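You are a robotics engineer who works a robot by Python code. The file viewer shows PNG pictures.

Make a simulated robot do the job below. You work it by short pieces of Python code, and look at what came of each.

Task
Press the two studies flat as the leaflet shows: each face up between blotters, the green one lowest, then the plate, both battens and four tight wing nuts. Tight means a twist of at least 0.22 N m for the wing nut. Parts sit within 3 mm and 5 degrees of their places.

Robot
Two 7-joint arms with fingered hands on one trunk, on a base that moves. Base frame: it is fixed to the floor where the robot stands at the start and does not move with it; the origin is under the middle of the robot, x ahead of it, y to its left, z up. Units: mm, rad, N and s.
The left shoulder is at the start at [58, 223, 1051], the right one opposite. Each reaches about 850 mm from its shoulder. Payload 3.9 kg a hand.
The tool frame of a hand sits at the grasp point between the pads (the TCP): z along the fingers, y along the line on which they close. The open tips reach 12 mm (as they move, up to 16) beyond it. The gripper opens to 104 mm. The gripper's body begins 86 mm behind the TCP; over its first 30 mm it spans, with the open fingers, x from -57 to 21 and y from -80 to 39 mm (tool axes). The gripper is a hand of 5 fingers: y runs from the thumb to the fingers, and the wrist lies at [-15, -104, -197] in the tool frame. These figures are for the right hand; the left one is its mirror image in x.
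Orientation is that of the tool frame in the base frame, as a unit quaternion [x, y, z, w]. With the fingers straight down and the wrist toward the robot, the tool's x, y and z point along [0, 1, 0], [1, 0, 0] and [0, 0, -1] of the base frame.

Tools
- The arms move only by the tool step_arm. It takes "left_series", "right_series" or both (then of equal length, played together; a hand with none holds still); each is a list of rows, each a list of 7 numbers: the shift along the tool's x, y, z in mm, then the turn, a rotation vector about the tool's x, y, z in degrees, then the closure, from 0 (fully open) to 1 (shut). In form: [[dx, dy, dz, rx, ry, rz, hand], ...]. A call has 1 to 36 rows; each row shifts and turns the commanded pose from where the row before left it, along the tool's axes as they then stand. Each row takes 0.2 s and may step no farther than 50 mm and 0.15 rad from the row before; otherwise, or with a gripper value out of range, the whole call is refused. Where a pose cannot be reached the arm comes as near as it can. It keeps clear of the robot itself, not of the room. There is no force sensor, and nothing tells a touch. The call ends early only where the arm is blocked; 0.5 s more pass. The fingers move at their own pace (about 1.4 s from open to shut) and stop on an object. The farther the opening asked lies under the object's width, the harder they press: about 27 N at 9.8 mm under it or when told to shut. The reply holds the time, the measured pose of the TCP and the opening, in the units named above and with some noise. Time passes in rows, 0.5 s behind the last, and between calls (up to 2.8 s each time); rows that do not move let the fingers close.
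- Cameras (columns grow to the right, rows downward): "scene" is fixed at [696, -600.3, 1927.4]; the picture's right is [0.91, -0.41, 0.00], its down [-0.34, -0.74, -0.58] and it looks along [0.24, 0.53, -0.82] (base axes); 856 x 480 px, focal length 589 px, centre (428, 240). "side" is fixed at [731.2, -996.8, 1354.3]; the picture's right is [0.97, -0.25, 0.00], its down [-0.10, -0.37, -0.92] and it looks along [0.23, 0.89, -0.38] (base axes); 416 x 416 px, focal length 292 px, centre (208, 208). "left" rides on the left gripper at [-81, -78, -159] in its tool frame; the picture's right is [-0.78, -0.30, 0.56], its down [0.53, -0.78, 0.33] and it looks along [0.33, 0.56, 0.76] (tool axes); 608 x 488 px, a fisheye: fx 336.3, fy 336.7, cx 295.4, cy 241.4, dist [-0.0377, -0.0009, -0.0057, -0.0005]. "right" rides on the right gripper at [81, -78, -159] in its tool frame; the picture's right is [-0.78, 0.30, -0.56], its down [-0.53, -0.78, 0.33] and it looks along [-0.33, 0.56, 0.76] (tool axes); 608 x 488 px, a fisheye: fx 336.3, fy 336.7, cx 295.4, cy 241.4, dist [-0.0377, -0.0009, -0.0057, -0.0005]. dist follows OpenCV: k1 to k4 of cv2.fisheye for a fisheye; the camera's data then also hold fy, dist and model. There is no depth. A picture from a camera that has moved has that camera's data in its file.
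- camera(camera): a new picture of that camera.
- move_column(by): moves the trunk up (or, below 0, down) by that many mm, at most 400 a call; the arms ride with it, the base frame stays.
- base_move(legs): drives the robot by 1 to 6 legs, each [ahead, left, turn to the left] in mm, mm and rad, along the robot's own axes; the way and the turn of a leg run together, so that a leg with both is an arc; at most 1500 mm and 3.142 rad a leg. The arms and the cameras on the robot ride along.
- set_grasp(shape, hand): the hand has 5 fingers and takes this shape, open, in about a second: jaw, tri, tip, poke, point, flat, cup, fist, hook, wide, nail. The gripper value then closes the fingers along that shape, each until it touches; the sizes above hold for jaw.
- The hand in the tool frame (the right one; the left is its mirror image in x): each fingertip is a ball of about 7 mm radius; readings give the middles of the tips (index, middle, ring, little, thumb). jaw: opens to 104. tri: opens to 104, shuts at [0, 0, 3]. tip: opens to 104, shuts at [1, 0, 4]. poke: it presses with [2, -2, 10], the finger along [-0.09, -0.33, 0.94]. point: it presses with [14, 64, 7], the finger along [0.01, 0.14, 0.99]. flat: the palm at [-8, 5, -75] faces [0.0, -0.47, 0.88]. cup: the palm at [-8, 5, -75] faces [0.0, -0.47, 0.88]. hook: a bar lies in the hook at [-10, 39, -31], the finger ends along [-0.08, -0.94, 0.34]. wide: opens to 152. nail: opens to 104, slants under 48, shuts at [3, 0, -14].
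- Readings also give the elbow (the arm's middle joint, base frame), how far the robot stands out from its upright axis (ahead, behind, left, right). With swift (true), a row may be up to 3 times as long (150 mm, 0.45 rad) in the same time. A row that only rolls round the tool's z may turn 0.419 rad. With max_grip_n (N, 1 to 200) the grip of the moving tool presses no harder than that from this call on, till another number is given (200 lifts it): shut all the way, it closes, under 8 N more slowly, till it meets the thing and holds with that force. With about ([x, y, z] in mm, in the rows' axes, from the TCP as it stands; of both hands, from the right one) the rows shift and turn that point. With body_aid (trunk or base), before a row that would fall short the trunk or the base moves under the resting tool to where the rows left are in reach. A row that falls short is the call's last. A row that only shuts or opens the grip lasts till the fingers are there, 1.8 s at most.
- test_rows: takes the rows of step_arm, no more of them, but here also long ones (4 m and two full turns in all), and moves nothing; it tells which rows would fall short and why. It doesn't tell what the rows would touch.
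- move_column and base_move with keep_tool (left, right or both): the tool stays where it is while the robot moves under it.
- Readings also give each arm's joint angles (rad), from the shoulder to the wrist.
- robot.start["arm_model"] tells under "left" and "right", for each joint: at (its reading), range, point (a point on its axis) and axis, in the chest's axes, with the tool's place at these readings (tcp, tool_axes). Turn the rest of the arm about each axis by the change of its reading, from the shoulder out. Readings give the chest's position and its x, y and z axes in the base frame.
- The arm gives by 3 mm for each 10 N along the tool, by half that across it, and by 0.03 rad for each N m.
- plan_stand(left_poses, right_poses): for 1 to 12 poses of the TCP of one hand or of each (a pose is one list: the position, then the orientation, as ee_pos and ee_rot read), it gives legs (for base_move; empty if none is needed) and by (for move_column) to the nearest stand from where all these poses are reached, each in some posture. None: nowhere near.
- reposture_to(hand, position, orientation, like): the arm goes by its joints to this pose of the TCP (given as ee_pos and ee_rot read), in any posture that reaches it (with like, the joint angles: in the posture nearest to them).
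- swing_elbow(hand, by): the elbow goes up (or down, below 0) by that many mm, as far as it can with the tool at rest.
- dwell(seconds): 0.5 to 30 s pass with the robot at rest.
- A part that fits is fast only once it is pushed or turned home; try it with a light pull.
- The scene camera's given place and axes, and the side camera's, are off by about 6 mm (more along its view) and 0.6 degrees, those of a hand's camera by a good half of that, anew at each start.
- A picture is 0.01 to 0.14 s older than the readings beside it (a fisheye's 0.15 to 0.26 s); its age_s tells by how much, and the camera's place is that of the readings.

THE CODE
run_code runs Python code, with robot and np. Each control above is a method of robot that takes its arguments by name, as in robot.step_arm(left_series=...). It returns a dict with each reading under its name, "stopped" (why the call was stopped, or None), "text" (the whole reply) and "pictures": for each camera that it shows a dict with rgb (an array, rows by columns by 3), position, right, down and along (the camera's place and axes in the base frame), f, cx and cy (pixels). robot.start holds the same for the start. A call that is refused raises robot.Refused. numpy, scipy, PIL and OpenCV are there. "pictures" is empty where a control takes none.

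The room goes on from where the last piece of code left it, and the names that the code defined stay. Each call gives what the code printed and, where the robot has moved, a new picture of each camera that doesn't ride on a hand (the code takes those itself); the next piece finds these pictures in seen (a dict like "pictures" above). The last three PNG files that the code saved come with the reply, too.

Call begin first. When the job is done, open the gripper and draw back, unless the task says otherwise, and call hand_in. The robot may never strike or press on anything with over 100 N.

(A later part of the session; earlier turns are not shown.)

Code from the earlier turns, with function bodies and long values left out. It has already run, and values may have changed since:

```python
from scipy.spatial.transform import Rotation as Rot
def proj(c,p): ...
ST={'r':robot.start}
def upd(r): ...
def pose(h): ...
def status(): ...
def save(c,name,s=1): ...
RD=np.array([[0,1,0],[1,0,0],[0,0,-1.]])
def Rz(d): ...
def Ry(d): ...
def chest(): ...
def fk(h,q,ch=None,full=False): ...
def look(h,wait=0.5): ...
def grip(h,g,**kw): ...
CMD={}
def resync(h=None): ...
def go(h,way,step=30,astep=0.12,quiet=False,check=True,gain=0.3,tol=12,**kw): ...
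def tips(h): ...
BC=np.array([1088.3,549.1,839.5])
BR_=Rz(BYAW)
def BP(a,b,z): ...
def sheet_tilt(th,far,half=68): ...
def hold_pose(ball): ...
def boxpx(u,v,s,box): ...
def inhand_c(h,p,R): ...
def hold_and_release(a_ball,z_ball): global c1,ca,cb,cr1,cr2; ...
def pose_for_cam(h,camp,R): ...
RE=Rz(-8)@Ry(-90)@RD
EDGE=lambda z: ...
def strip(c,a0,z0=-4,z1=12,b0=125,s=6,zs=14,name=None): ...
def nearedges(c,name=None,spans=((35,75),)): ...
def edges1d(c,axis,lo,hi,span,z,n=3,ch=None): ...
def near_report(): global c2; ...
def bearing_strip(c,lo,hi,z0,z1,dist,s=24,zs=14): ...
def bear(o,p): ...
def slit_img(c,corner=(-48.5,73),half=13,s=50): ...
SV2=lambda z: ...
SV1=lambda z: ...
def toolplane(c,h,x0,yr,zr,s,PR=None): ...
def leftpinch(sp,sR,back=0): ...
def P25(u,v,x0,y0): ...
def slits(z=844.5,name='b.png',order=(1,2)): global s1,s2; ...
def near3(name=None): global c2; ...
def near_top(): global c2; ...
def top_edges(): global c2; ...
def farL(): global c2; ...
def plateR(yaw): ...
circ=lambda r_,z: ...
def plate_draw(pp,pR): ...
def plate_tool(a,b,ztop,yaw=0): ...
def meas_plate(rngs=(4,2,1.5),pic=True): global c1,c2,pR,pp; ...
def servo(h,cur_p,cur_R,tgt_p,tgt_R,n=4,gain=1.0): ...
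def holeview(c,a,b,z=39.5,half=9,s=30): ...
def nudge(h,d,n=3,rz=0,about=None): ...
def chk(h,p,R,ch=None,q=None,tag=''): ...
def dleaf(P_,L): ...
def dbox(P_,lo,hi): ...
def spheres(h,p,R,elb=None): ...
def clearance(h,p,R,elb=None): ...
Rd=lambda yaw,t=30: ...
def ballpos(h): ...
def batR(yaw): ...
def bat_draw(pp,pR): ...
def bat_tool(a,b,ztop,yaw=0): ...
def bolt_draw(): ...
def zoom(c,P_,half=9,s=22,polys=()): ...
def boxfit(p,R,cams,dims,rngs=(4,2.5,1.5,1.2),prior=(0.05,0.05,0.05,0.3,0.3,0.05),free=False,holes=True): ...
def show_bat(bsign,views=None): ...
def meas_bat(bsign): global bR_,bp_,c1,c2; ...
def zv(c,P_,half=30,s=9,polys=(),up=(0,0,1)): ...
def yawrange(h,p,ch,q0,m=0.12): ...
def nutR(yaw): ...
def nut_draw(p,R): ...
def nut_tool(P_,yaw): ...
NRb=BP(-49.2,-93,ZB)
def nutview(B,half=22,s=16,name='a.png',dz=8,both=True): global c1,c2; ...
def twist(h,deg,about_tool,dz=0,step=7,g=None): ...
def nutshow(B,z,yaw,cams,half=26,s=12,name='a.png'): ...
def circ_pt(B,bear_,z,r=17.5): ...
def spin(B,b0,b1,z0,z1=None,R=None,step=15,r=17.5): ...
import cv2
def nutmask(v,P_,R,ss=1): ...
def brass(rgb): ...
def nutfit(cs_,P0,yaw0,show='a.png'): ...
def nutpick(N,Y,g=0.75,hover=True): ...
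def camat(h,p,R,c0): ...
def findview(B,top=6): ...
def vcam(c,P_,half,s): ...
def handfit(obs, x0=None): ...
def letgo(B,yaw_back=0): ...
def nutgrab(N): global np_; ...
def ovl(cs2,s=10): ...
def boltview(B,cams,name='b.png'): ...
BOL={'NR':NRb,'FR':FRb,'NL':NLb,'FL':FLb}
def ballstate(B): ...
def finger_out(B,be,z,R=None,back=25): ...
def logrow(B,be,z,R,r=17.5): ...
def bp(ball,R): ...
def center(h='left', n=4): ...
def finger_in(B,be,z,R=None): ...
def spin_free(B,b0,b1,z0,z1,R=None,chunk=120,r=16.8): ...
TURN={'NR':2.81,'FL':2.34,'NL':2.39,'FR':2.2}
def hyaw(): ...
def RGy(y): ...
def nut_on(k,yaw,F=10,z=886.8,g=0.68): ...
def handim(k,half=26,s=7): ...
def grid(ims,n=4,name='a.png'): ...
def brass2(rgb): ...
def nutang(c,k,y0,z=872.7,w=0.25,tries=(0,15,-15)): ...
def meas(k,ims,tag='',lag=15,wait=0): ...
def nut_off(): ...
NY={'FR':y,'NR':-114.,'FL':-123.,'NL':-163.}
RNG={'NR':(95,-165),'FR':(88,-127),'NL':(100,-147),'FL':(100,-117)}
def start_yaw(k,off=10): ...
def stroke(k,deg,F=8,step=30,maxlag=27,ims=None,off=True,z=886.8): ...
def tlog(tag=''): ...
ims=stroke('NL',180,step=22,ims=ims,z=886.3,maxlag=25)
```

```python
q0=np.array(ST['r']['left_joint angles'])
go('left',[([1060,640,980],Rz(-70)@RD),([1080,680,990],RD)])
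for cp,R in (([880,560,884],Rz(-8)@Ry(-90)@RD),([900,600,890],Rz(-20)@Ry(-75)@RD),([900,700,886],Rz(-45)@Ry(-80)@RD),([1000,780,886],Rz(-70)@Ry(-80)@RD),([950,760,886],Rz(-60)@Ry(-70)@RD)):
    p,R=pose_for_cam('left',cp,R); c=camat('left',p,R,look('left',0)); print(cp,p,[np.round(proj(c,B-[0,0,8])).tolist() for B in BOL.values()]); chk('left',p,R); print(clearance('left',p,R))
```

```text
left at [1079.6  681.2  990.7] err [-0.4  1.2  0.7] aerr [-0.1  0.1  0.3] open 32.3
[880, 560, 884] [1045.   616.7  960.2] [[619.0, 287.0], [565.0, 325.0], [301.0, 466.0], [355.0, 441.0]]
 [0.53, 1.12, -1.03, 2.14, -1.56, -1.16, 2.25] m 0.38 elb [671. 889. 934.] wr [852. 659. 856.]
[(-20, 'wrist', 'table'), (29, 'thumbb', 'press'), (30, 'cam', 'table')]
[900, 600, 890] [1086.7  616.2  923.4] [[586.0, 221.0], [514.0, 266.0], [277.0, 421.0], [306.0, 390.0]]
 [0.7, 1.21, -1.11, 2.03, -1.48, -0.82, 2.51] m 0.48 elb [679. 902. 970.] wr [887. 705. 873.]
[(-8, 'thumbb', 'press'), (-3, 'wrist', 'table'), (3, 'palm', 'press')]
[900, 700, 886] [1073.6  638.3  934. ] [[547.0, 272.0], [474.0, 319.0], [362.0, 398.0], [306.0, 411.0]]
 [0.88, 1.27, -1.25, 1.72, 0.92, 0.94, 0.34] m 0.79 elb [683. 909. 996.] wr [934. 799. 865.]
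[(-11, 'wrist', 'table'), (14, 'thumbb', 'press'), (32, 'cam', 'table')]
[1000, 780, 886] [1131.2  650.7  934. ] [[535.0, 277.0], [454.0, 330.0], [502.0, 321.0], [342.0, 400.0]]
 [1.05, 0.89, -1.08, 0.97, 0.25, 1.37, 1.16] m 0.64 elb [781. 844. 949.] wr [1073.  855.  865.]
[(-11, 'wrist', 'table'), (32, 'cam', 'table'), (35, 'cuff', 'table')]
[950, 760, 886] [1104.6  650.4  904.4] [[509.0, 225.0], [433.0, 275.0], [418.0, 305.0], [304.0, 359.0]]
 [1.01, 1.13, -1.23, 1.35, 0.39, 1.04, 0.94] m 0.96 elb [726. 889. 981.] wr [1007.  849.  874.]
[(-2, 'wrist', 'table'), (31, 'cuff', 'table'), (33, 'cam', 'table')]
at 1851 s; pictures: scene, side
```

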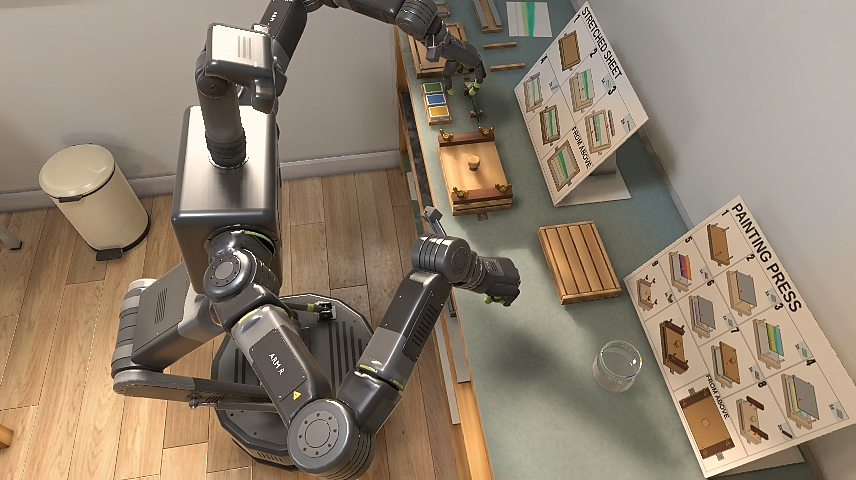

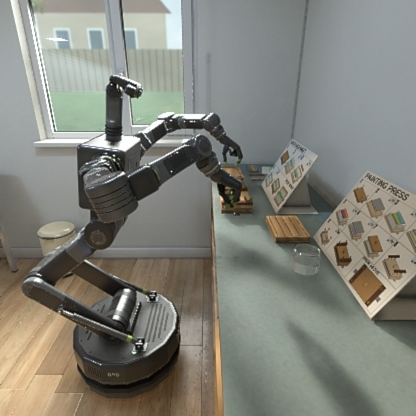

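```python
upd(robot.move_column(by=90)); resync(); status()
go('left',[([1040,700,1040],Ry(-45)@RD),(SV2(880)[0]+[0,20,40],RE)])
go('left',SV2(879))
s2=look('left',0.7); save(s2['rgb'],'b.png')
def gapim(c,k,s=12): 
    B=BOL[k]; return zv(c,np.array([B[0],B[1],874.]),half=26,s=s)
save(np.hstack([gapim(s2,'NL'),gapim(s2,'FL')]),'a.png'); print(s2['position'])
```

```text
t 1852.7 robotT [553.1 379. ] hd -0.004 chest [ 534.9  378.3 1173.4] pitch 2.4 travel [-289.0, 103.0]
left [1077.1  680.5 1080.7] y [1.0, 0.005, -0.006] z [-0.006, 0.002, -1.0] open 32.3 tri q [1.56, 1.04, -1.16, 1.8, 1.2, -1.45, 0.71] elb [ 752.4  875.3 1171.9]
right [1026.   127.3 1070. ] y [0.985, 0.171, -0.0] z [-0.001, 0.003, -1.0] open 0.0 tri q [1.49, 1.07, -1.09, 2.02, -1.9, 1.45, -2.42] elb [ 745.5 -123.7 1158.6]
left at [1035.6  697.7  997.1] err [2.6 0.1 0.9] aerr [-0.  -0.2 -0.3] open 32.4
left at [1033.4  676.6  956.1] err [ 0.4 -1.   0.9] aerr [-0.  -0.2 -0.3] open 32.4
[869.1 620.9 879.4]
at 1858 s; pictures: scene, side, b.png, a.png
```

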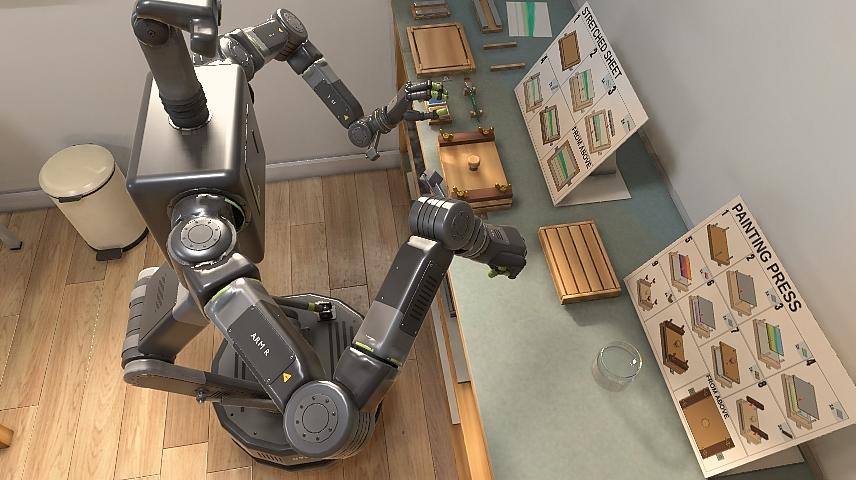

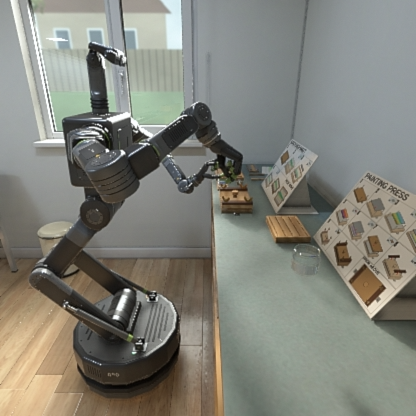

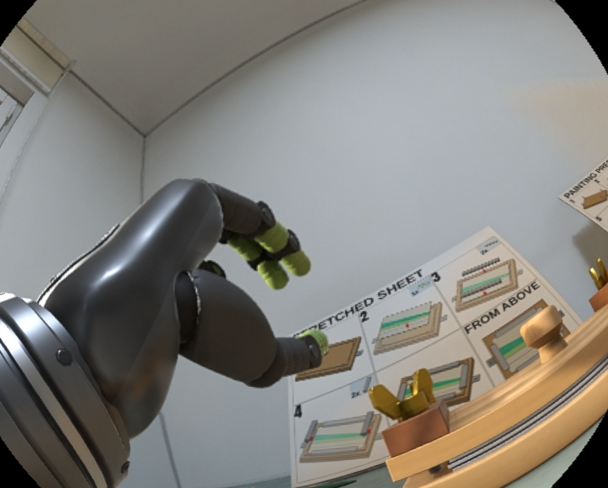

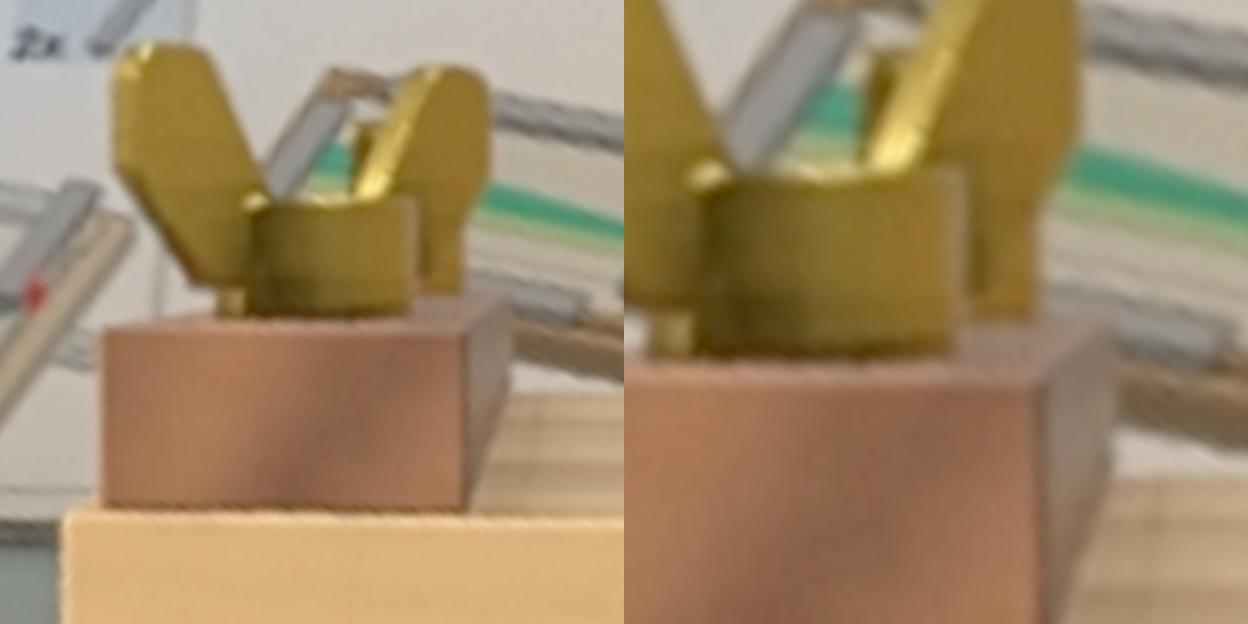

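```python
go('left',SV2(873.5)); s2=look('left',0.7)
go('right',[([1030,30,1070],Rz(10)@RD)])
go('left',[(SV2(873.5)[0]+[-25,-100,10],Rz(5)@Ry(-90)@RD),(SV1(873.5)[0]+[-25,0,0],SV1(873.5)[1])]); s1=look('left',0.7)
save(np.hstack([gapim(s2,'NL'),gapim(s1,'NR')]),'a.png')
def frontview(c,s=5.5):
    # rectified onto the plane a = front face of the press
    bb,zz=np.meshgrid(np.arange(125,-125,-1/s),np.arange(62,-22,-1/s))
    G=BC+np.stack([-68+0*bb,bb,0*bb],-1)@BR_.T+np.stack([0*bb,0*bb,zz],-1); uv=proj(c,G).astype(np.float32)
    im=cv2.remap(np.asarray(c['rgb']),uv[...,0],uv[...,1],cv2.INTER_CUBIC); return np.clip((im/255.)**0.7*255,0,255).astype(np.uint8)
save(np.vstack([frontview(s2),frontview(s1)]),'b.png')
```

```text
left at [1034.2  676.4  949.8] err [ 1.2 -1.2  0.1] aerr [-0.1 -0.1 -0.3] open 32.4
right at [1030.8   30.9 1071.7] err [0.8 0.9 1.7] aerr [-0.1  0.1 -0.2] open 0.0
left at [981.  543.  948.2] err [ 2.6 -0.3 -1.5] aerr [0.1 0.1 0. ] open 32.4
at 1864 s; pictures: scene, side, a.png, b.png
```

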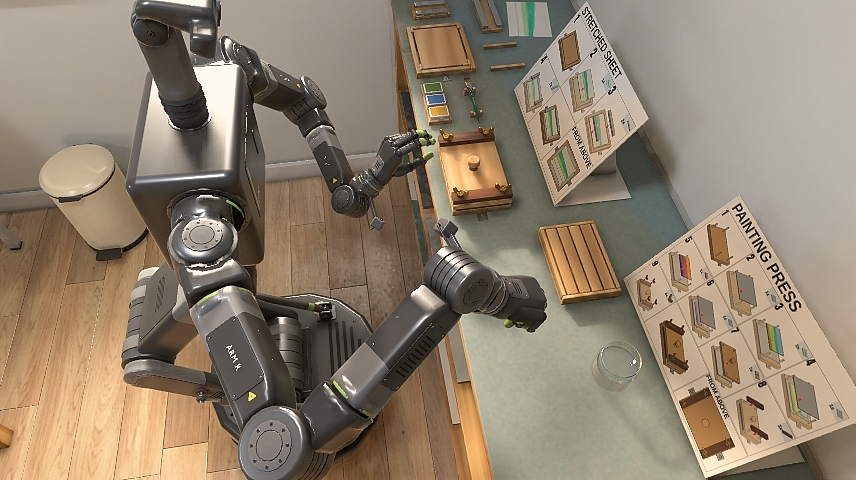

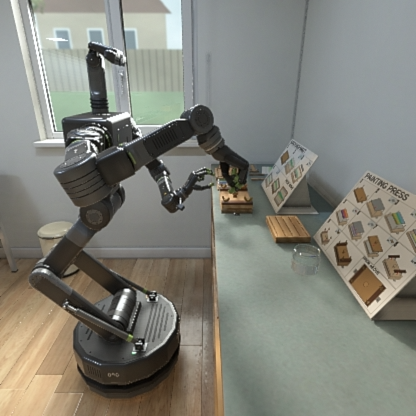

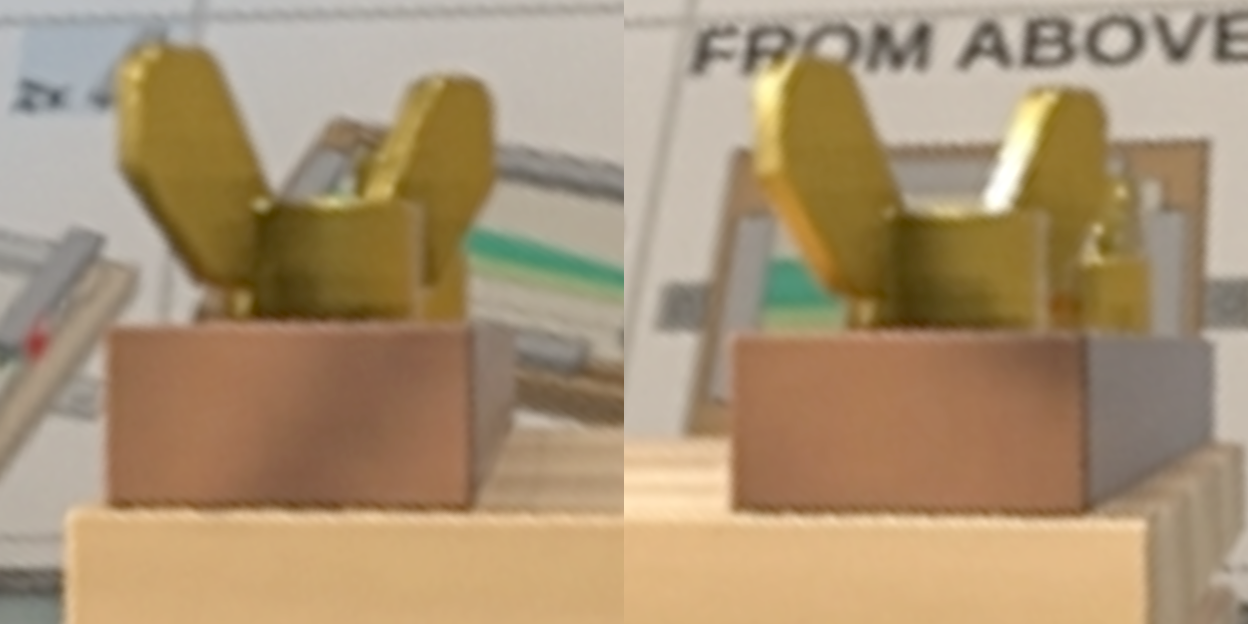

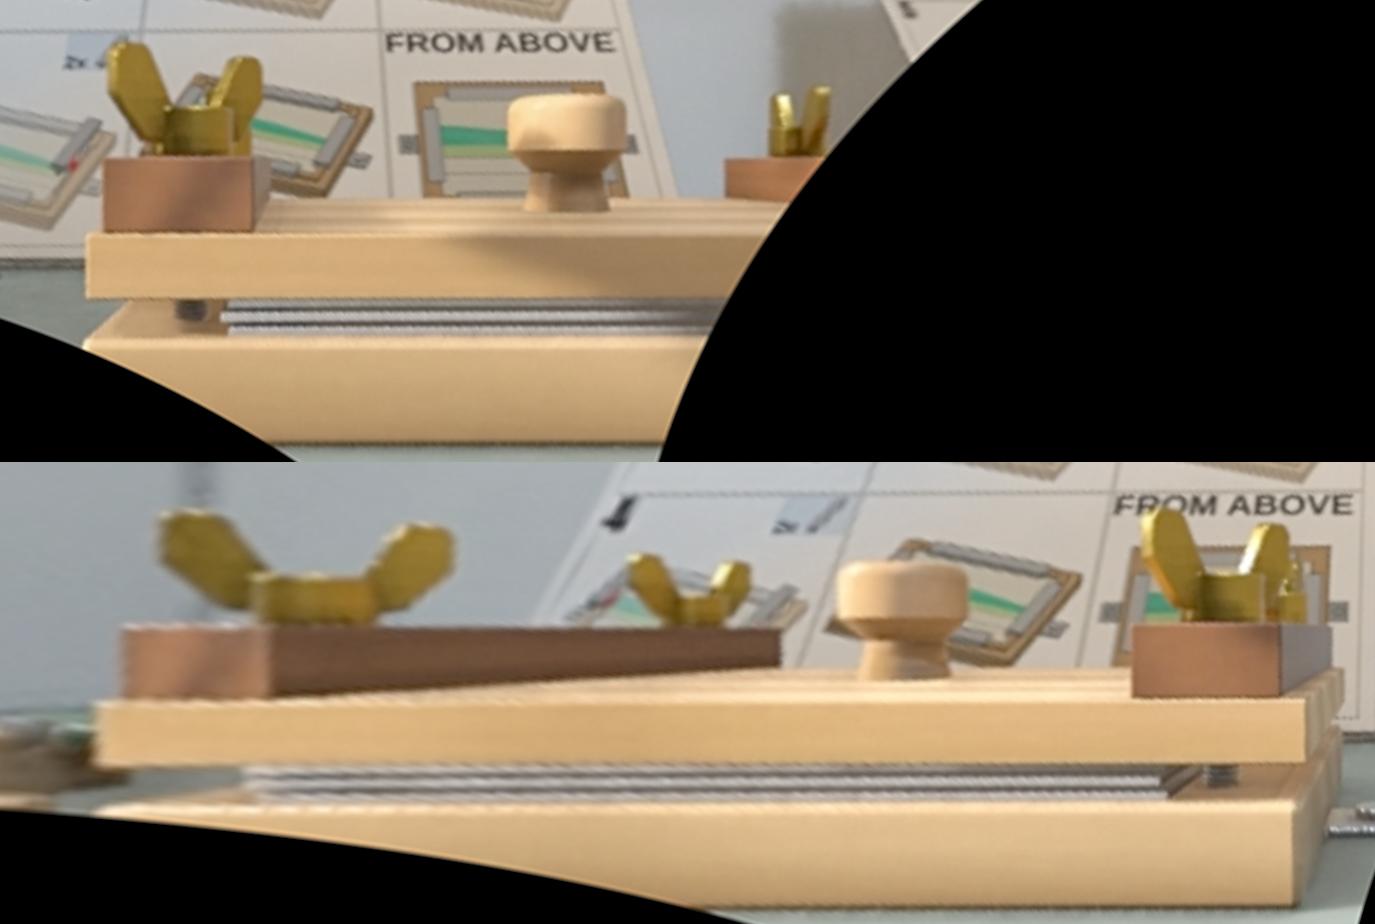

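```python
go('left',[(SV2(880)[0]+[-20,0,30],RE),([1040,700,1040],Ry(-45)@RD),([1080,680,1070],RD)])
upd(robot.move_column(by=-90)); resync(); status()
def avgpose(n=3):
    ps=[];rs=[];qs=[]
    for i in range(n):
        upd(robot.dwell(seconds=0.5)); p,R=pose('left'); ps.append(p); rs.append(Rot.from_matrix(R@CMD['left'][1].T).as_rotvec()); qs.append(ST['r']['left_joint angles'])
    return np.mean(ps,0),np.mean(rs,0),np.mean(qs,0),np.std(rs,0)
for i in range(3): print([np.round(x,4).tolist() for x in avgpose()])
```

```text
left at [1080.1  680.1 1070.6] err [0.1 0.1 0.6] aerr [-0.1 -0.2  0.1] open 32.4
t 1870.0 robotT [553.1 379. ] hd -0.004 chest [ 561.8  378.  1083.8] pitch 7.6 travel [-199.0, 193.0]
left [1081.4  680.4  982.8] y [1.0, 0.003, 0.0] z [0.0, 0.0, -1.0] open 32.4 tri q [1.26, 0.96, -0.64, 1.9, 1.04, -1.68, 0.64] elb [ 789.1  860.3 1008.1]
right [1031.5   29.9  981.8] y [0.985, 0.171, 0.0] z [0.001, -0.003, -1.0] open 0.0 tri q [1.24, 1.26, -0.68, 1.99, -1.81, 1.45, -2.69] elb [ 705.9 -155.8 1043. ]
[[1081.1189, 680.0625, 980.9], [0.0, 0.0, 0.0], [1.264, 0.958, -0.642, 1.904, 1.044, -1.681, 0.6413], [0.0, 0.0, 0.0]]
[[1081.1833, 680.0799, 980.7], [0.0, 0.0, 0.0], [1.264, 0.958, -0.642, 1.904, 1.0433, -1.681, 0.641], [0.0, 0.0, 0.0]]
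[[1081.1833, 680.0799, 980.7], [0.0, 0.0, 0.0], [1.262, 0.958, -0.642, 1.904, 1.042, -1.681, 0.641], [0.0, 0.0, 0.0]]
at 1875 s; pictures: scene, side
```

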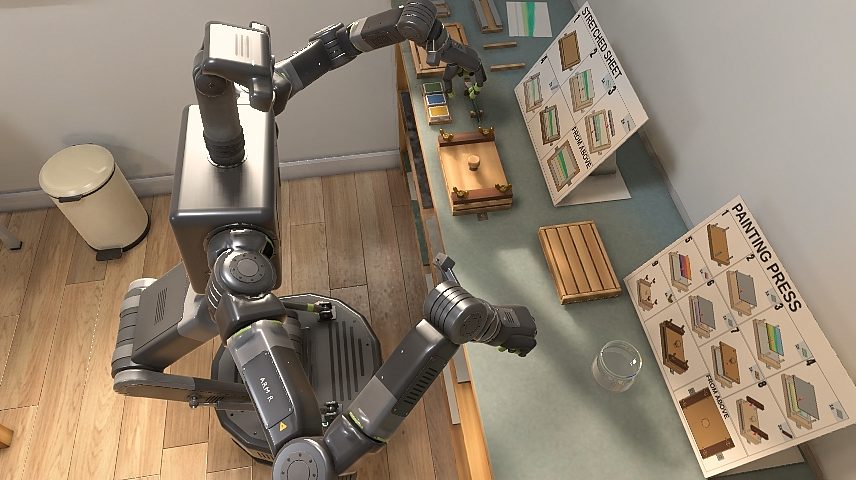

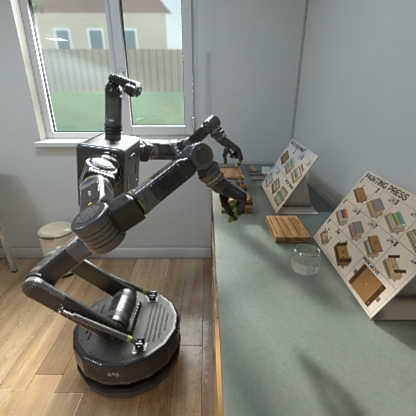

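```python
AX=np.array([-4.4,0,0.]); ZT=891.0
def span_on(k,yaw,g=0.85,F=27,z=ZT):
    B=BOL[k]; p,R=CMD['left']; y0=hyaw()
    if y0>150: y0-=360
    assert p[2]>920
    tgt=np.array([B[0],B[1],930.])-RGy(yaw)@AX; n=max(2,int(np.ceil(abs(yaw-y0)/8)),int(np.linalg.norm(tgt-p)/30)+1)
    go('left',[(p+(tgt-p)*i/n,RGy(y0+(yaw-y0)*i/n),0.68,1) for i in range(1,n+1)],gain=0,quiet=True,astep=0.15)
    e=center(); tgt[2]=z; go('left',[(tgt,RGy(yaw),0.68,4)],gain=0,quiet=True)
    grip('left',g,max_grip_n=F)
def snap():
    upd(robot.dwell(seconds=0.5)); r=ST['r']; q=np.array(r['left_joint angles']); f=fk('left',q,chest()); return pose('left'),f,tips('left').copy()
ims=[]; k='NR'
span_on(k,start_yaw(k,20)); y=meas(k,ims,k,lag=20)
for i in range(7):
    twist('left',-10,AX); y=meas(k,ims,k,lag=y-hyaw())
    if y-hyaw()>45: break
grid(ims,4)
```

```text
NR nut 52.3 lag 18.8 | yaw 33 err [ 0.9 -0.7  1.4] az 0.01 open 13.8 [[-8.7, 15.2], [8.9, 15.2], [-0.5, -16.8]]
NR nut 50.6 lag 27.1 | yaw 23 err [0.1 0.9 0.6] az -0.26 open 14.8 [[-8.7, 15.2], [8.9, 15.2], [0.3, -16.0]]
NR nut 54.0 lag 40.5 | yaw 13 err [-0.2  0.6  0.1] az -0.16 open 14.8 [[-8.7, 15.2], [8.9, 15.2], [0.3, -16.0]]
NR nut 54.0 lag 50.6 | yaw 3 err [ 0.7 -0.7  0.7] az 0.18 open 14.5 [[-7.9, 15.5], [8.9, 15.2], [-0.8, -16.8]]
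at 1885 s; pictures: scene, side, a.png
```

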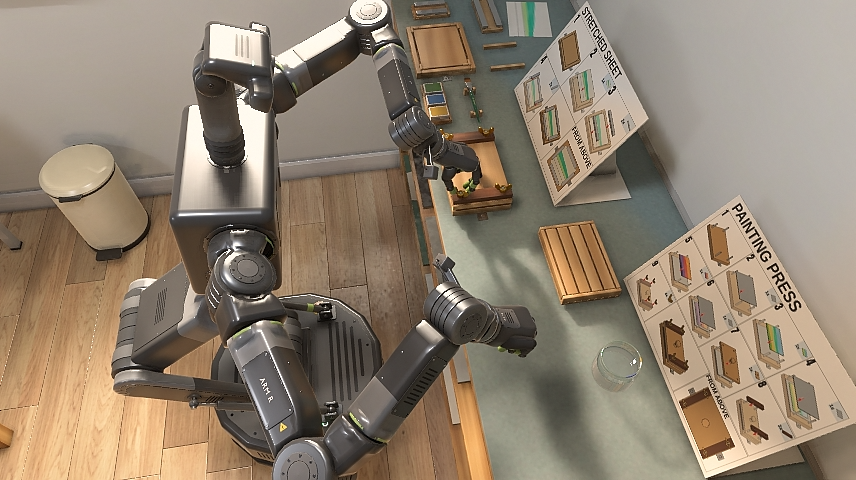

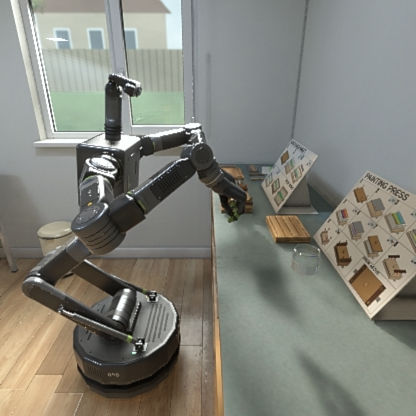

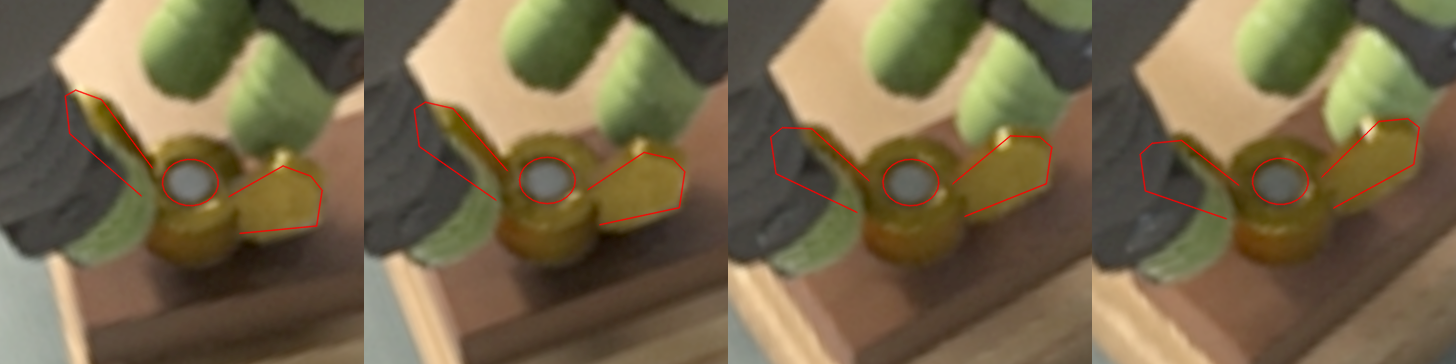

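```python
def tipim(k,y,c=None,half=30,s=11):
    c=look('left',0) if c is None else c; pm,Rm=pose('left'); P0=np.array([*BOL[k][:2],872.7]); t=np.linspace(0,2*np.pi,25)
    o=np.array(c['position']); pol=[]
    for tp in tips('left')[[0,1,4]]:
        w=pm+Rm@tp; al=(w-o)/np.linalg.norm(w-o); u=np.cross(al,[0,0,1]); u/=np.linalg.norm(u); v=np.cross(al,u); pol+= [w,[w+7*(np.cos(x)*u+np.sin(x)*v) for x in t]]
        d=nutR(y).T@(w-P0); print('tip in nut frame',d)
    return zv(c,P0+[0,0,10],half=half,s=s,polys=pol+nut_draw(P0,nutR(y)))
save(tipim('NR',y),'a.png'); print(pose('left')[0]-NRb)
```

```text
tip in nut frame [-15.3  -7.1  14.8]
tip in nut frame [ -4.3 -19.8  15.2]
tip in nut frame [14.2  8.1 16.1]
[ 0.5  3.7 10.7]
at 1885 s; pictures: a.png
```

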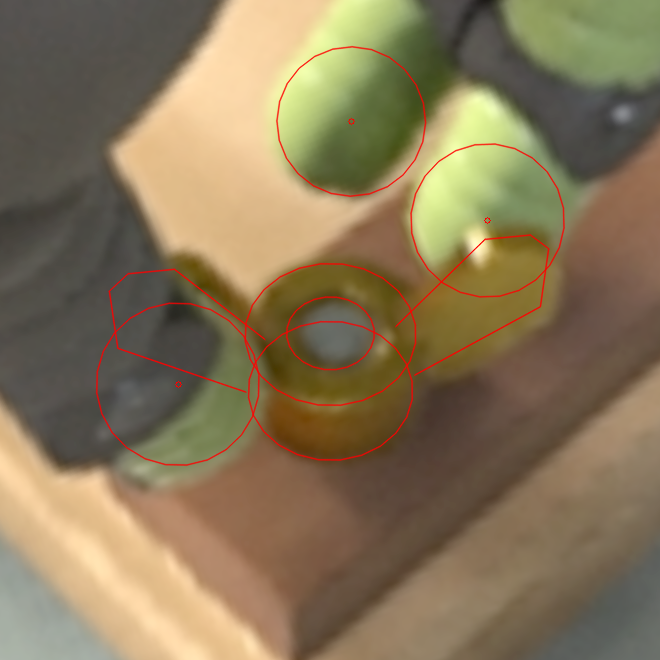

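```python
ims=[]; grip('left',0.90); y=meas(k,ims,k,lag=42)
for i in range(7):
    twist('left',-10,AX); y=meas(k,ims,k,lag=y-hyaw())
    if y-hyaw()>47: break
grid(ims,4); save(tipim(k,y),'b.png')
```

```text
NR nut 26.1 lag 22.7 | yaw 3 err [ 0.7 -0.9  1.2] az 0.18 open 9.5 [[-7.9, 8.6], [8.5, 7.6], [-2.1, -7.1]]
NR nut 22.4 lag 29.0 | yaw -7 err [ 1.2 -0.4  1.4] az -0.14 open 7.0 [[-8.9, 10.5], [9.2, 11.4], [-3.1, -10.1]]
NR nut 19.8 lag 36.3 | yaw -17 err [ 0.4 -0.   1.5] az -0.23 open 9.2 [[-8.9, 12.4], [9.2, 11.4], [-2.0, -13.2]]
NR nut 8.7 lag 35.2 | yaw -27 err [0.3 0.1 1.5] az -0.12 open 9.1 [[-8.9, 12.4], [9.2, 11.4], [-2.0, -13.2]]
NR nut -0.1 lag 36.4 | yaw -37 err [-1.7  0.2  0.1] az 0.05 open 9.1 [[-8.9, 12.4], [9.2, 11.4], [-2.0, -13.2]]
NR nut -7.8 lag 38.7 | yaw -47 err [0.6 0.8 0.7] az -0.00 open 9.2 [[-8.9, 12.4], [9.2, 11.4], [-2.0, -13.2]]
NR nut -17.7 lag 38.8 | yaw -57 err [0.6 1.3 0.6] az -0.08 open 9.2 [[-8.2, 13.1], [9.2, 11.4], [-2.0, -13.2]]
NR nut -27.0 lag 39.6 | yaw -67 err [ 1.5 -0.8  0.8] az -0.12 open 9.2 [[-8.2, 13.1], [9.2, 11.4], [-2.0, -13.2]]
tip in nut frame [-11.4  -9.4  14.6]
tip in nut frame [  3.1 -19.2  15. ]
tip in nut frame [10.2  6.9 15.2]
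at 1892 s; pictures: scene, side, a.png, b.png
```

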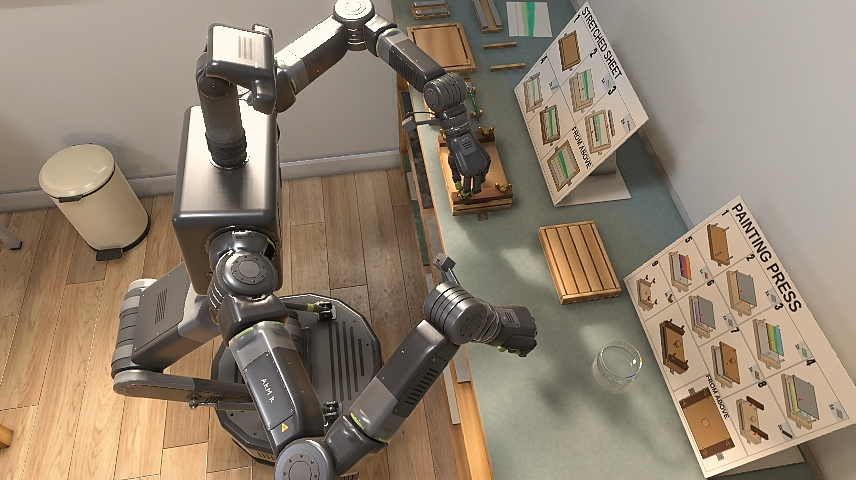

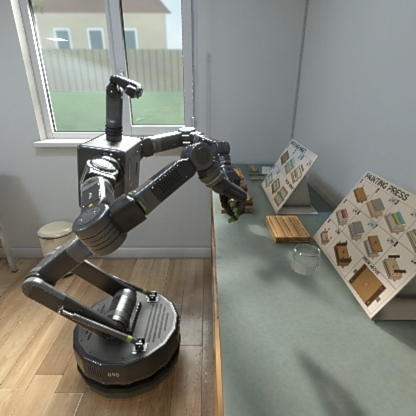

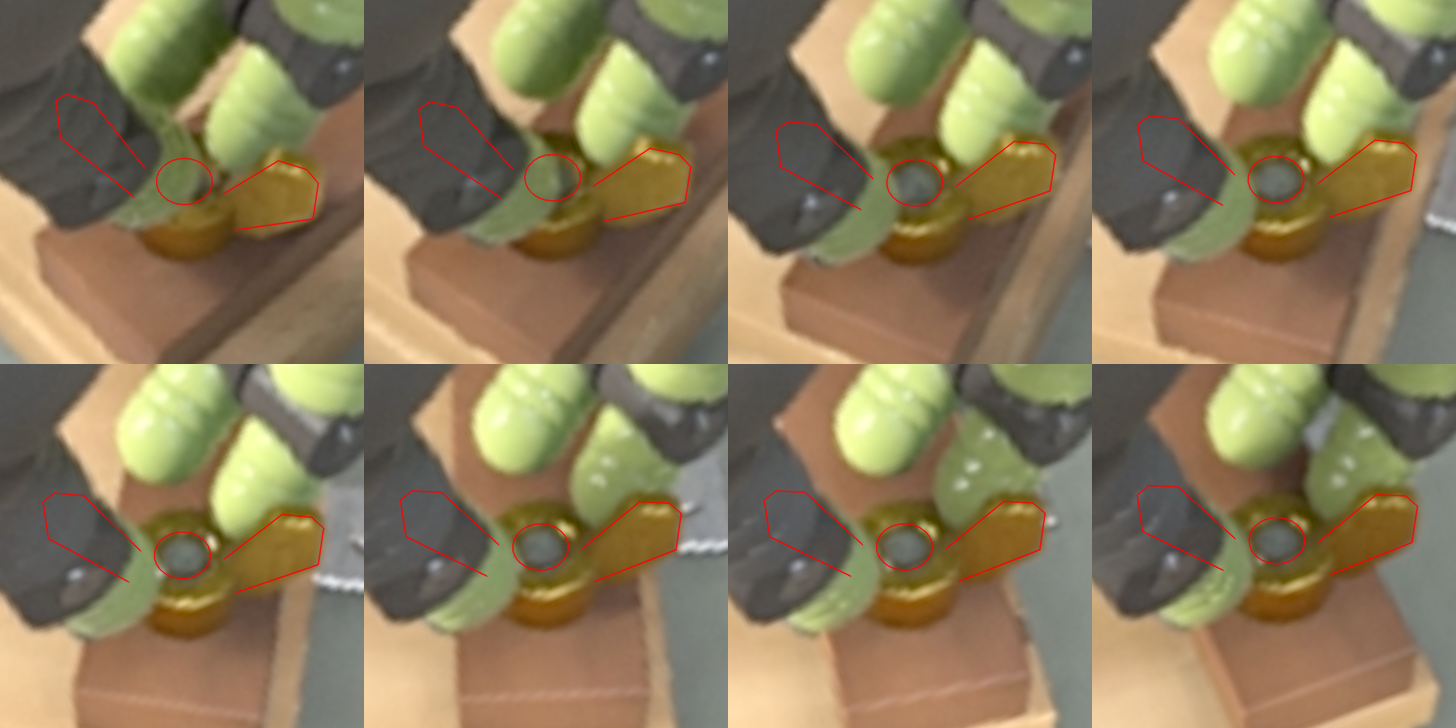

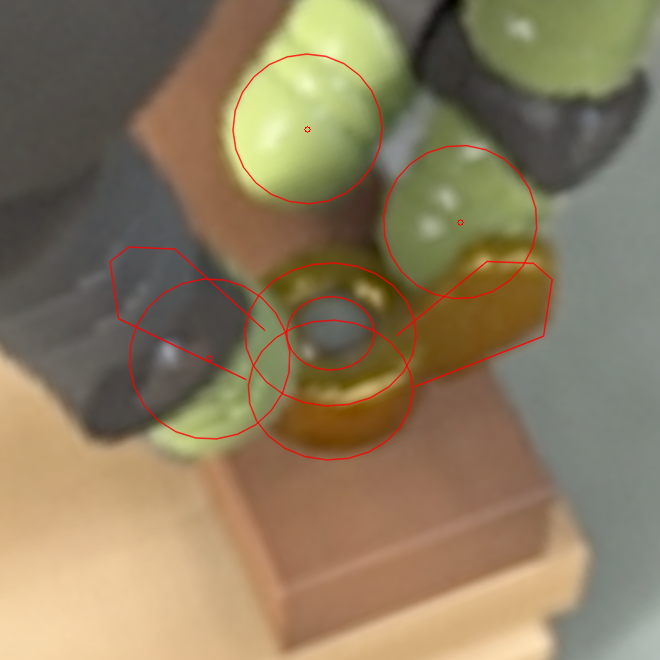

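```python
def release_T(k,g=0.68):
    (p1,R1),(f1,F1),t1=snap(); grip('left',g); (p2,R2),(f2,F2),t2=snap()
    out=[]
    for pa,Ra,pb,Rb in ((p1,R1,p2,R2),(f1,F1,f2,F2)):
        d=Rb.T@(pa-pb); Fh=Rb@(d/np.array([.15,.15,.3]))   # force on the hand
        tz=Rot.from_matrix(Ra@Rb.T).as_rotvec()[2]/0.03     # moment on the hand about the TCP (counter-clockwise +)
        r=(pb-BOL[k])/1000; Tn=tz+r[0]*Fh[1]-r[1]*Fh[0]
        out.append(Tn); print('  F on hand',Fh,'Mz %.2f'%tz,'-> twist on nut %.2f N m'%Tn)
    print('  tips loaded',t1[[0,1,4]].tolist()); return out
release_T('NR'); TURN['NR']+=(53.5-y)/360; NY['NR']=y; nudge('left',[0,0,40],n=3)
def span_stroke(k,deg,step=12,maxlag=50,g=0.90,F=27,ims=None,z=890.5,off=25,stop_open=None,rel=True):
    ims=[] if ims is None else ims
    span_on(k,start_yaw(k,off),g=g,F=F,z=z); y0=meas(k,ims,k,lag=off); yb=NY[k]+round((y0-NY[k])/180)*180; y=y0
    while hyaw()>RNG[k][1]+1 and yb-y<deg-4:
        d=min(step,hyaw()-RNG[k][1]); twist('left',-d,AX); y=meas(k,ims,k,lag=min(y-hyaw(),45))
        if y-hyaw()>maxlag or (stop_open and ST['r']['left_opening']>stop_open): print('resists'); break
    if rel:
        release_T(k); y=meas(k,ims,k+' free',lag=y-hyaw()); nudge('left',[0,0,40],n=3)
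    NY[k]=y; TURN[k]+=(yb-y)/360; print(k,'turns %.2f'%TURN[k],'yaw',round(y,1))
    return ims
ims=span_stroke('FL',95); grid([cv2.resize(i,(280,280)) for i in ims],5); print(TURN)
```

```text
F on hand [ 2.4  1.3 -0. ] Mz 0.07 -> twist on nut 0.07 N m
  F on hand [ 0.4  0.3 -0.6] Mz 0.02 -> twist on nut 0.02 N m
  tips loaded [[-8.2, 13.1, 4.9], [9.2, 11.4, 4.3], [-2.0, -13.2, 3.6]]
FL nut 78.5 lag 28.3 | yaw 50 err [-0.6 -1.3  0.2] az 0.40 open 14.2 [[-8.6, 10.6], [9.8, 11.4], [-0.7, -11.0]]
FL nut 71.1 lag 32.9 | yaw 38 err [-0.5 -0.1  1.5] az 0.43 open 12.4 [[-8.6, 10.6], [9.8, 11.4], [-1.0, -11.5]]
FL nut 55.3 lag 29.1 | yaw 26 err [ 0.1 -1.   1.2] az -0.12 open 10.9 [[-8.6, 12.1], [8.8, 10.8], [-1.0, -11.5]]
FL nut 49.7 lag 35.5 | yaw 14 err [-0.5 -0.4  0.5] az 0.11 open 9.5 [[-7.3, 13.0], [8.7, 10.7], [-1.0, -12.7]]
FL nut 35.0 lag 32.8 | yaw 2 err [-0.7  0.   1. ] az 0.09 open 10.9 [[-9.4, 11.8], [8.9, 8.7], [-1.0, -12.7]]
FL nut 26.5 lag 36.3 | yaw -10 err [ 1.4 -0.8  1.7] az 0.01 open 11.6 [[-8.6, 13.1], [9.6, 11.8], [-0.8, -14.1]]
FL nut 16.7 lag 38.5 | yaw -22 err [ 0.9 -1.3  0.1] az 0.15 open 12.0 [[-7.8, 13.1], [9.6, 11.8], [-0.8, -14.1]]
FL nut 5.3 lag 39.1 | yaw -34 err [ 0.2 -0.7  0.3] az 0.24 open 11.1 [[-8.1, 13.2], [8.2, 10.5], [-0.7, -12.6]]
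FL nut -8.8 lag 37.0 | yaw -46 err [-0.8 -0.7 -0.2] az -0.02 open 11.6 [[-8.1, 13.2], [9.1, 9.7], [-0.7, -12.6]]
FL nut -13.5 lag 44.3 | yaw -58 err [1.6 0.7 1.7] az 0.05 open 11.1 [[-8.1, 13.2], [10.0, 10.7], [-2.4, -12.9]]
FL nut -29.5 lag 40.3 | yaw -70 err [1.6 1.2 1.5] az 0.19 open 10.7 [[-9.7, 13.3], [10.0, 10.7], [-0.9, -12.4]]
  F on hand [-0.8  0.5 -0.3] Mz 0.13 -> twist on nut 0.14 N m
  F on hand [1.  3.7 0.4] Mz 0.09 -> twist on nut 0.11 N m
  tips loaded [[-8.7, 13.4, 4.1], [8.8, 12.1, 3.8], [-0.9, -12.4, 1.9]]
FL free nut -28.7 lag 41.1 | yaw -70 err [1.8 1.  1.5] az 0.07 open 33.3 [[-8.8, 23.6], [8.8, 24.2], [0.1, -25.1]]
FL turns 4.08 yaw -28.7
{'NR': 4.068305682632431, 'FL': 4.078055879495377, 'NL': 3.8093519482702063, 'FR': 3.8378787723481964}
at 1918 s; pictures: scene, side, a.png
```

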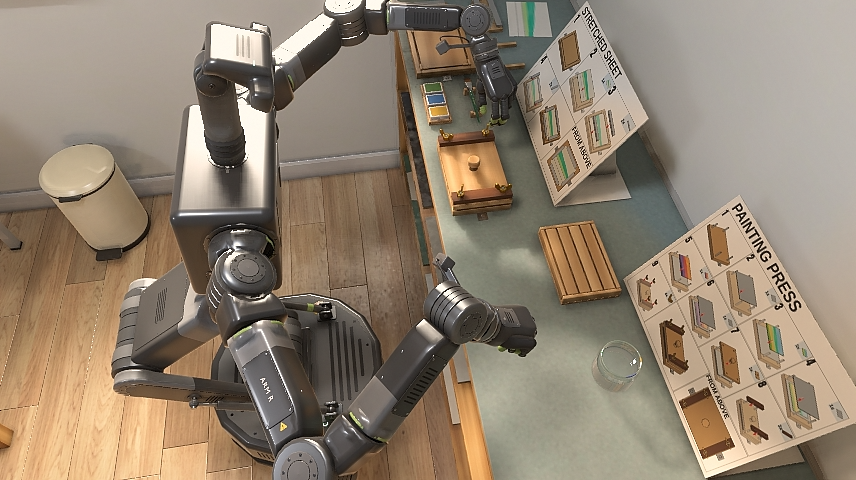

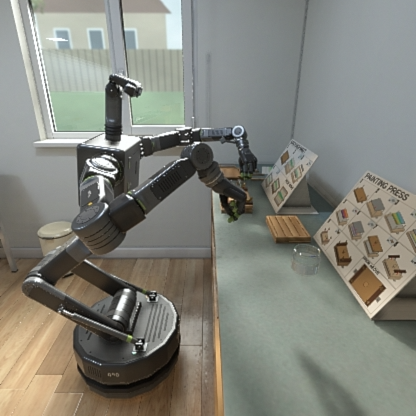

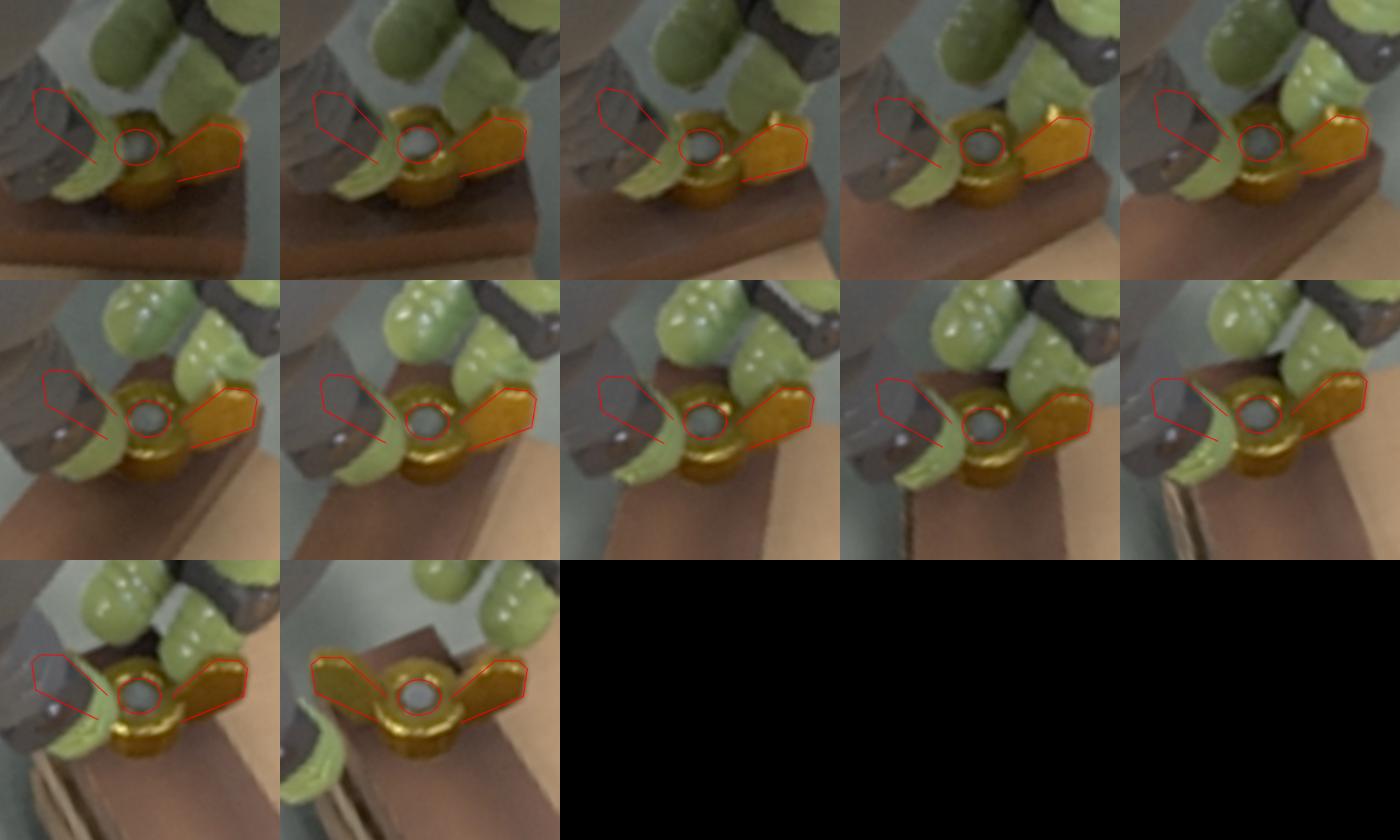

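```python
ims=span_stroke('FR',88); ims=span_stroke('NL',95,ims=ims); grid([cv2.resize(i,(230,230)) for i in ims],6); print(TURN)
```

```text
FR nut 78.8 lag 27.6 | yaw 51 err [ 0.4 -1.9  0.9] az 0.45 open 12.4 [[-8.7, 12.6], [9.2, 9.9], [-0.2, -9.9]]
FR nut 73.2 lag 34.0 | yaw 39 err [ 0.  -2.6 -0.3] az 0.59 open 10.7 [[-9.0, 13.2], [8.4, 10.4], [-0.7, -11.3]]
FR nut 63.2 lag 36.1 | yaw 27 err [ 1.  -2.6  0.2] az 0.28 open 10.6 [[-9.0, 13.2], [9.8, 11.9], [-0.7, -12.5]]
FR nut 52.4 lag 37.2 | yaw 15 err [ 0.3 -1.4 -1.2] az 0.27 open 10.7 [[-8.8, 13.9], [9.8, 11.9], [-0.1, -13.6]]
FR nut 40.9 lag 37.7 | yaw 3 err [ 0.7 -0.9 -0.4] az 0.41 open 10.7 [[-9.0, 12.8], [9.8, 11.9], [-0.1, -13.6]]
FR nut 28.5 lag 37.3 | yaw -9 err [ 0.1 -0.9 -0.8] az 0.36 open 10.7 [[-9.4, 12.7], [9.8, 11.9], [-0.7, -13.8]]
FR nut 18.7 lag 39.6 | yaw -21 err [ 1.  -0.6  0.6] az 0.46 open 10.6 [[-9.4, 12.7], [9.8, 11.9], [-0.7, -13.8]]
FR nut 6.8 lag 39.6 | yaw -33 err [-0.5 -0.7  0.4] az 0.25 open 9.1 [[-9.5, 12.7], [9.8, 11.9], [-0.7, -13.8]]
FR nut -3.8 lag 41.0 | yaw -45 err [ 1.6 -1.9  0.3] az 0.32 open 8.9 [[-9.5, 12.7], [9.8, 11.9], [-0.9, -14.4]]
FR nut -15.9 lag 40.9 | yaw -57 err [-0.4 -0.8  0.7] az -0.11 open 8.8 [[-9.5, 12.7], [9.8, 11.9], [-1.4, -14.8]]
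  F on hand [-9.   2.9  4.9] Mz 0.07 -> twist on nut 0.09 N m
  F on hand [-2.4 -6.7  6.8] Mz -0.00 -> twist on nut -0.02 N m
  tips loaded [[-9.5, 12.7, 5.3], [9.8, 11.9, 3.8], [-1.4, -14.8, 3.7]]
FR free nut -14.9 lag 41.9 | yaw -57 err [ 0.9 -1.3 -0.8] az 0.02 open 33.2 [[-9.1, 24.1], [8.7, 24.1], [-0.3, -25.7]]
FR turns 4.09 yaw -14.9
NL nut 42.6 lag 21.6 | yaw 21 err [ 0.3 -2.1  0.9] az 0.22 open 10.7 [[-7.3, 9.3], [9.3, 7.7], [-3.1, -6.5]]
NL nut 38.8 lag 29.7 | yaw 9 err [-0.4 -1.   2.6] az 0.39 open 10.3 [[-9.1, 11.2], [9.1, 9.2], [-1.7, -8.1]]
NL nut 34.2 lag 37.2 | yaw -3 err [-0.3  0.7  1. ] az 0.24 open 9.9 [[-9.3, 14.8], [9.2, 10.7], [-1.3, -12.8]]
NL nut 23.0 lag 37.9 | yaw -15 err [ 0.2 -0.   0.5] az 0.17 open 10.0 [[-9.3, 14.8], [9.2, 10.7], [-1.3, -12.8]]
NL nut 9.5 lag 36.5 | yaw -27 err [ 0.5 -0.2 -0.4] az -0.03 open 10.2 [[-9.3, 14.8], [9.2, 10.7], [-1.3, -12.8]]
NL nut -1.8 lag 37.1 | yaw -39 err [-0.2 -0.5  0.3] az -0.18 open 10.3 [[-9.3, 14.8], [9.2, 10.7], [-1.3, -12.8]]
NL nut -14.7 lag 36.3 | yaw -51 err [-0.4 -0.1  0.1] az -0.14 open 10.2 [[-9.3, 14.8], [9.2, 10.7], [-0.5, -14.3]]
NL nut -24.8 lag 38.2 | yaw -63 err [1.  0.1 0.5] az 0.02 open 10.3 [[-9.3, 14.8], [9.2, 10.7], [-0.5, -14.3]]
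NL nut -36.9 lag 38.0 | yaw -75 err [ 0.4 -0.2 -0.5] az 0.07 open 10.3 [[-9.3, 14.8], [9.2, 10.7], [-0.5, -14.3]]
NL nut -46.3 lag 40.6 | yaw -87 err [-0.3 -0.   0.5] az -0.11 open 10.3 [[-9.3, 14.8], [9.2, 10.7], [-0.5, -14.3]]
  F on hand [ 1.3  0.4 -0.3] Mz 0.07 -> twist on nut 0.07 N m
  F on hand [ 1.6 -0.3 -0.2] Mz -0.00 -> twist on nut -0.00 N m
  tips loaded [[-9.3, 14.8, 4.5], [9.2, 10.7, 3.9], [-0.5, -14.3, 2.8]]
NL free nut -43.4 lag 43.6 | yaw -87 err [-0.4 -0.1  0.5] az -0.11 open 29.9 [[-9.0, 22.1], [9.4, 22.3], [0.0, -25.0]]
NL turns 4.06 yaw -43.4
{'NR': 4.068305682632431, 'FL': 4.078055879495377, 'NL': 4.057714350909682, 'FR': 4.09087671139577}
at 1959 s; pictures: scene, side, a.png
```

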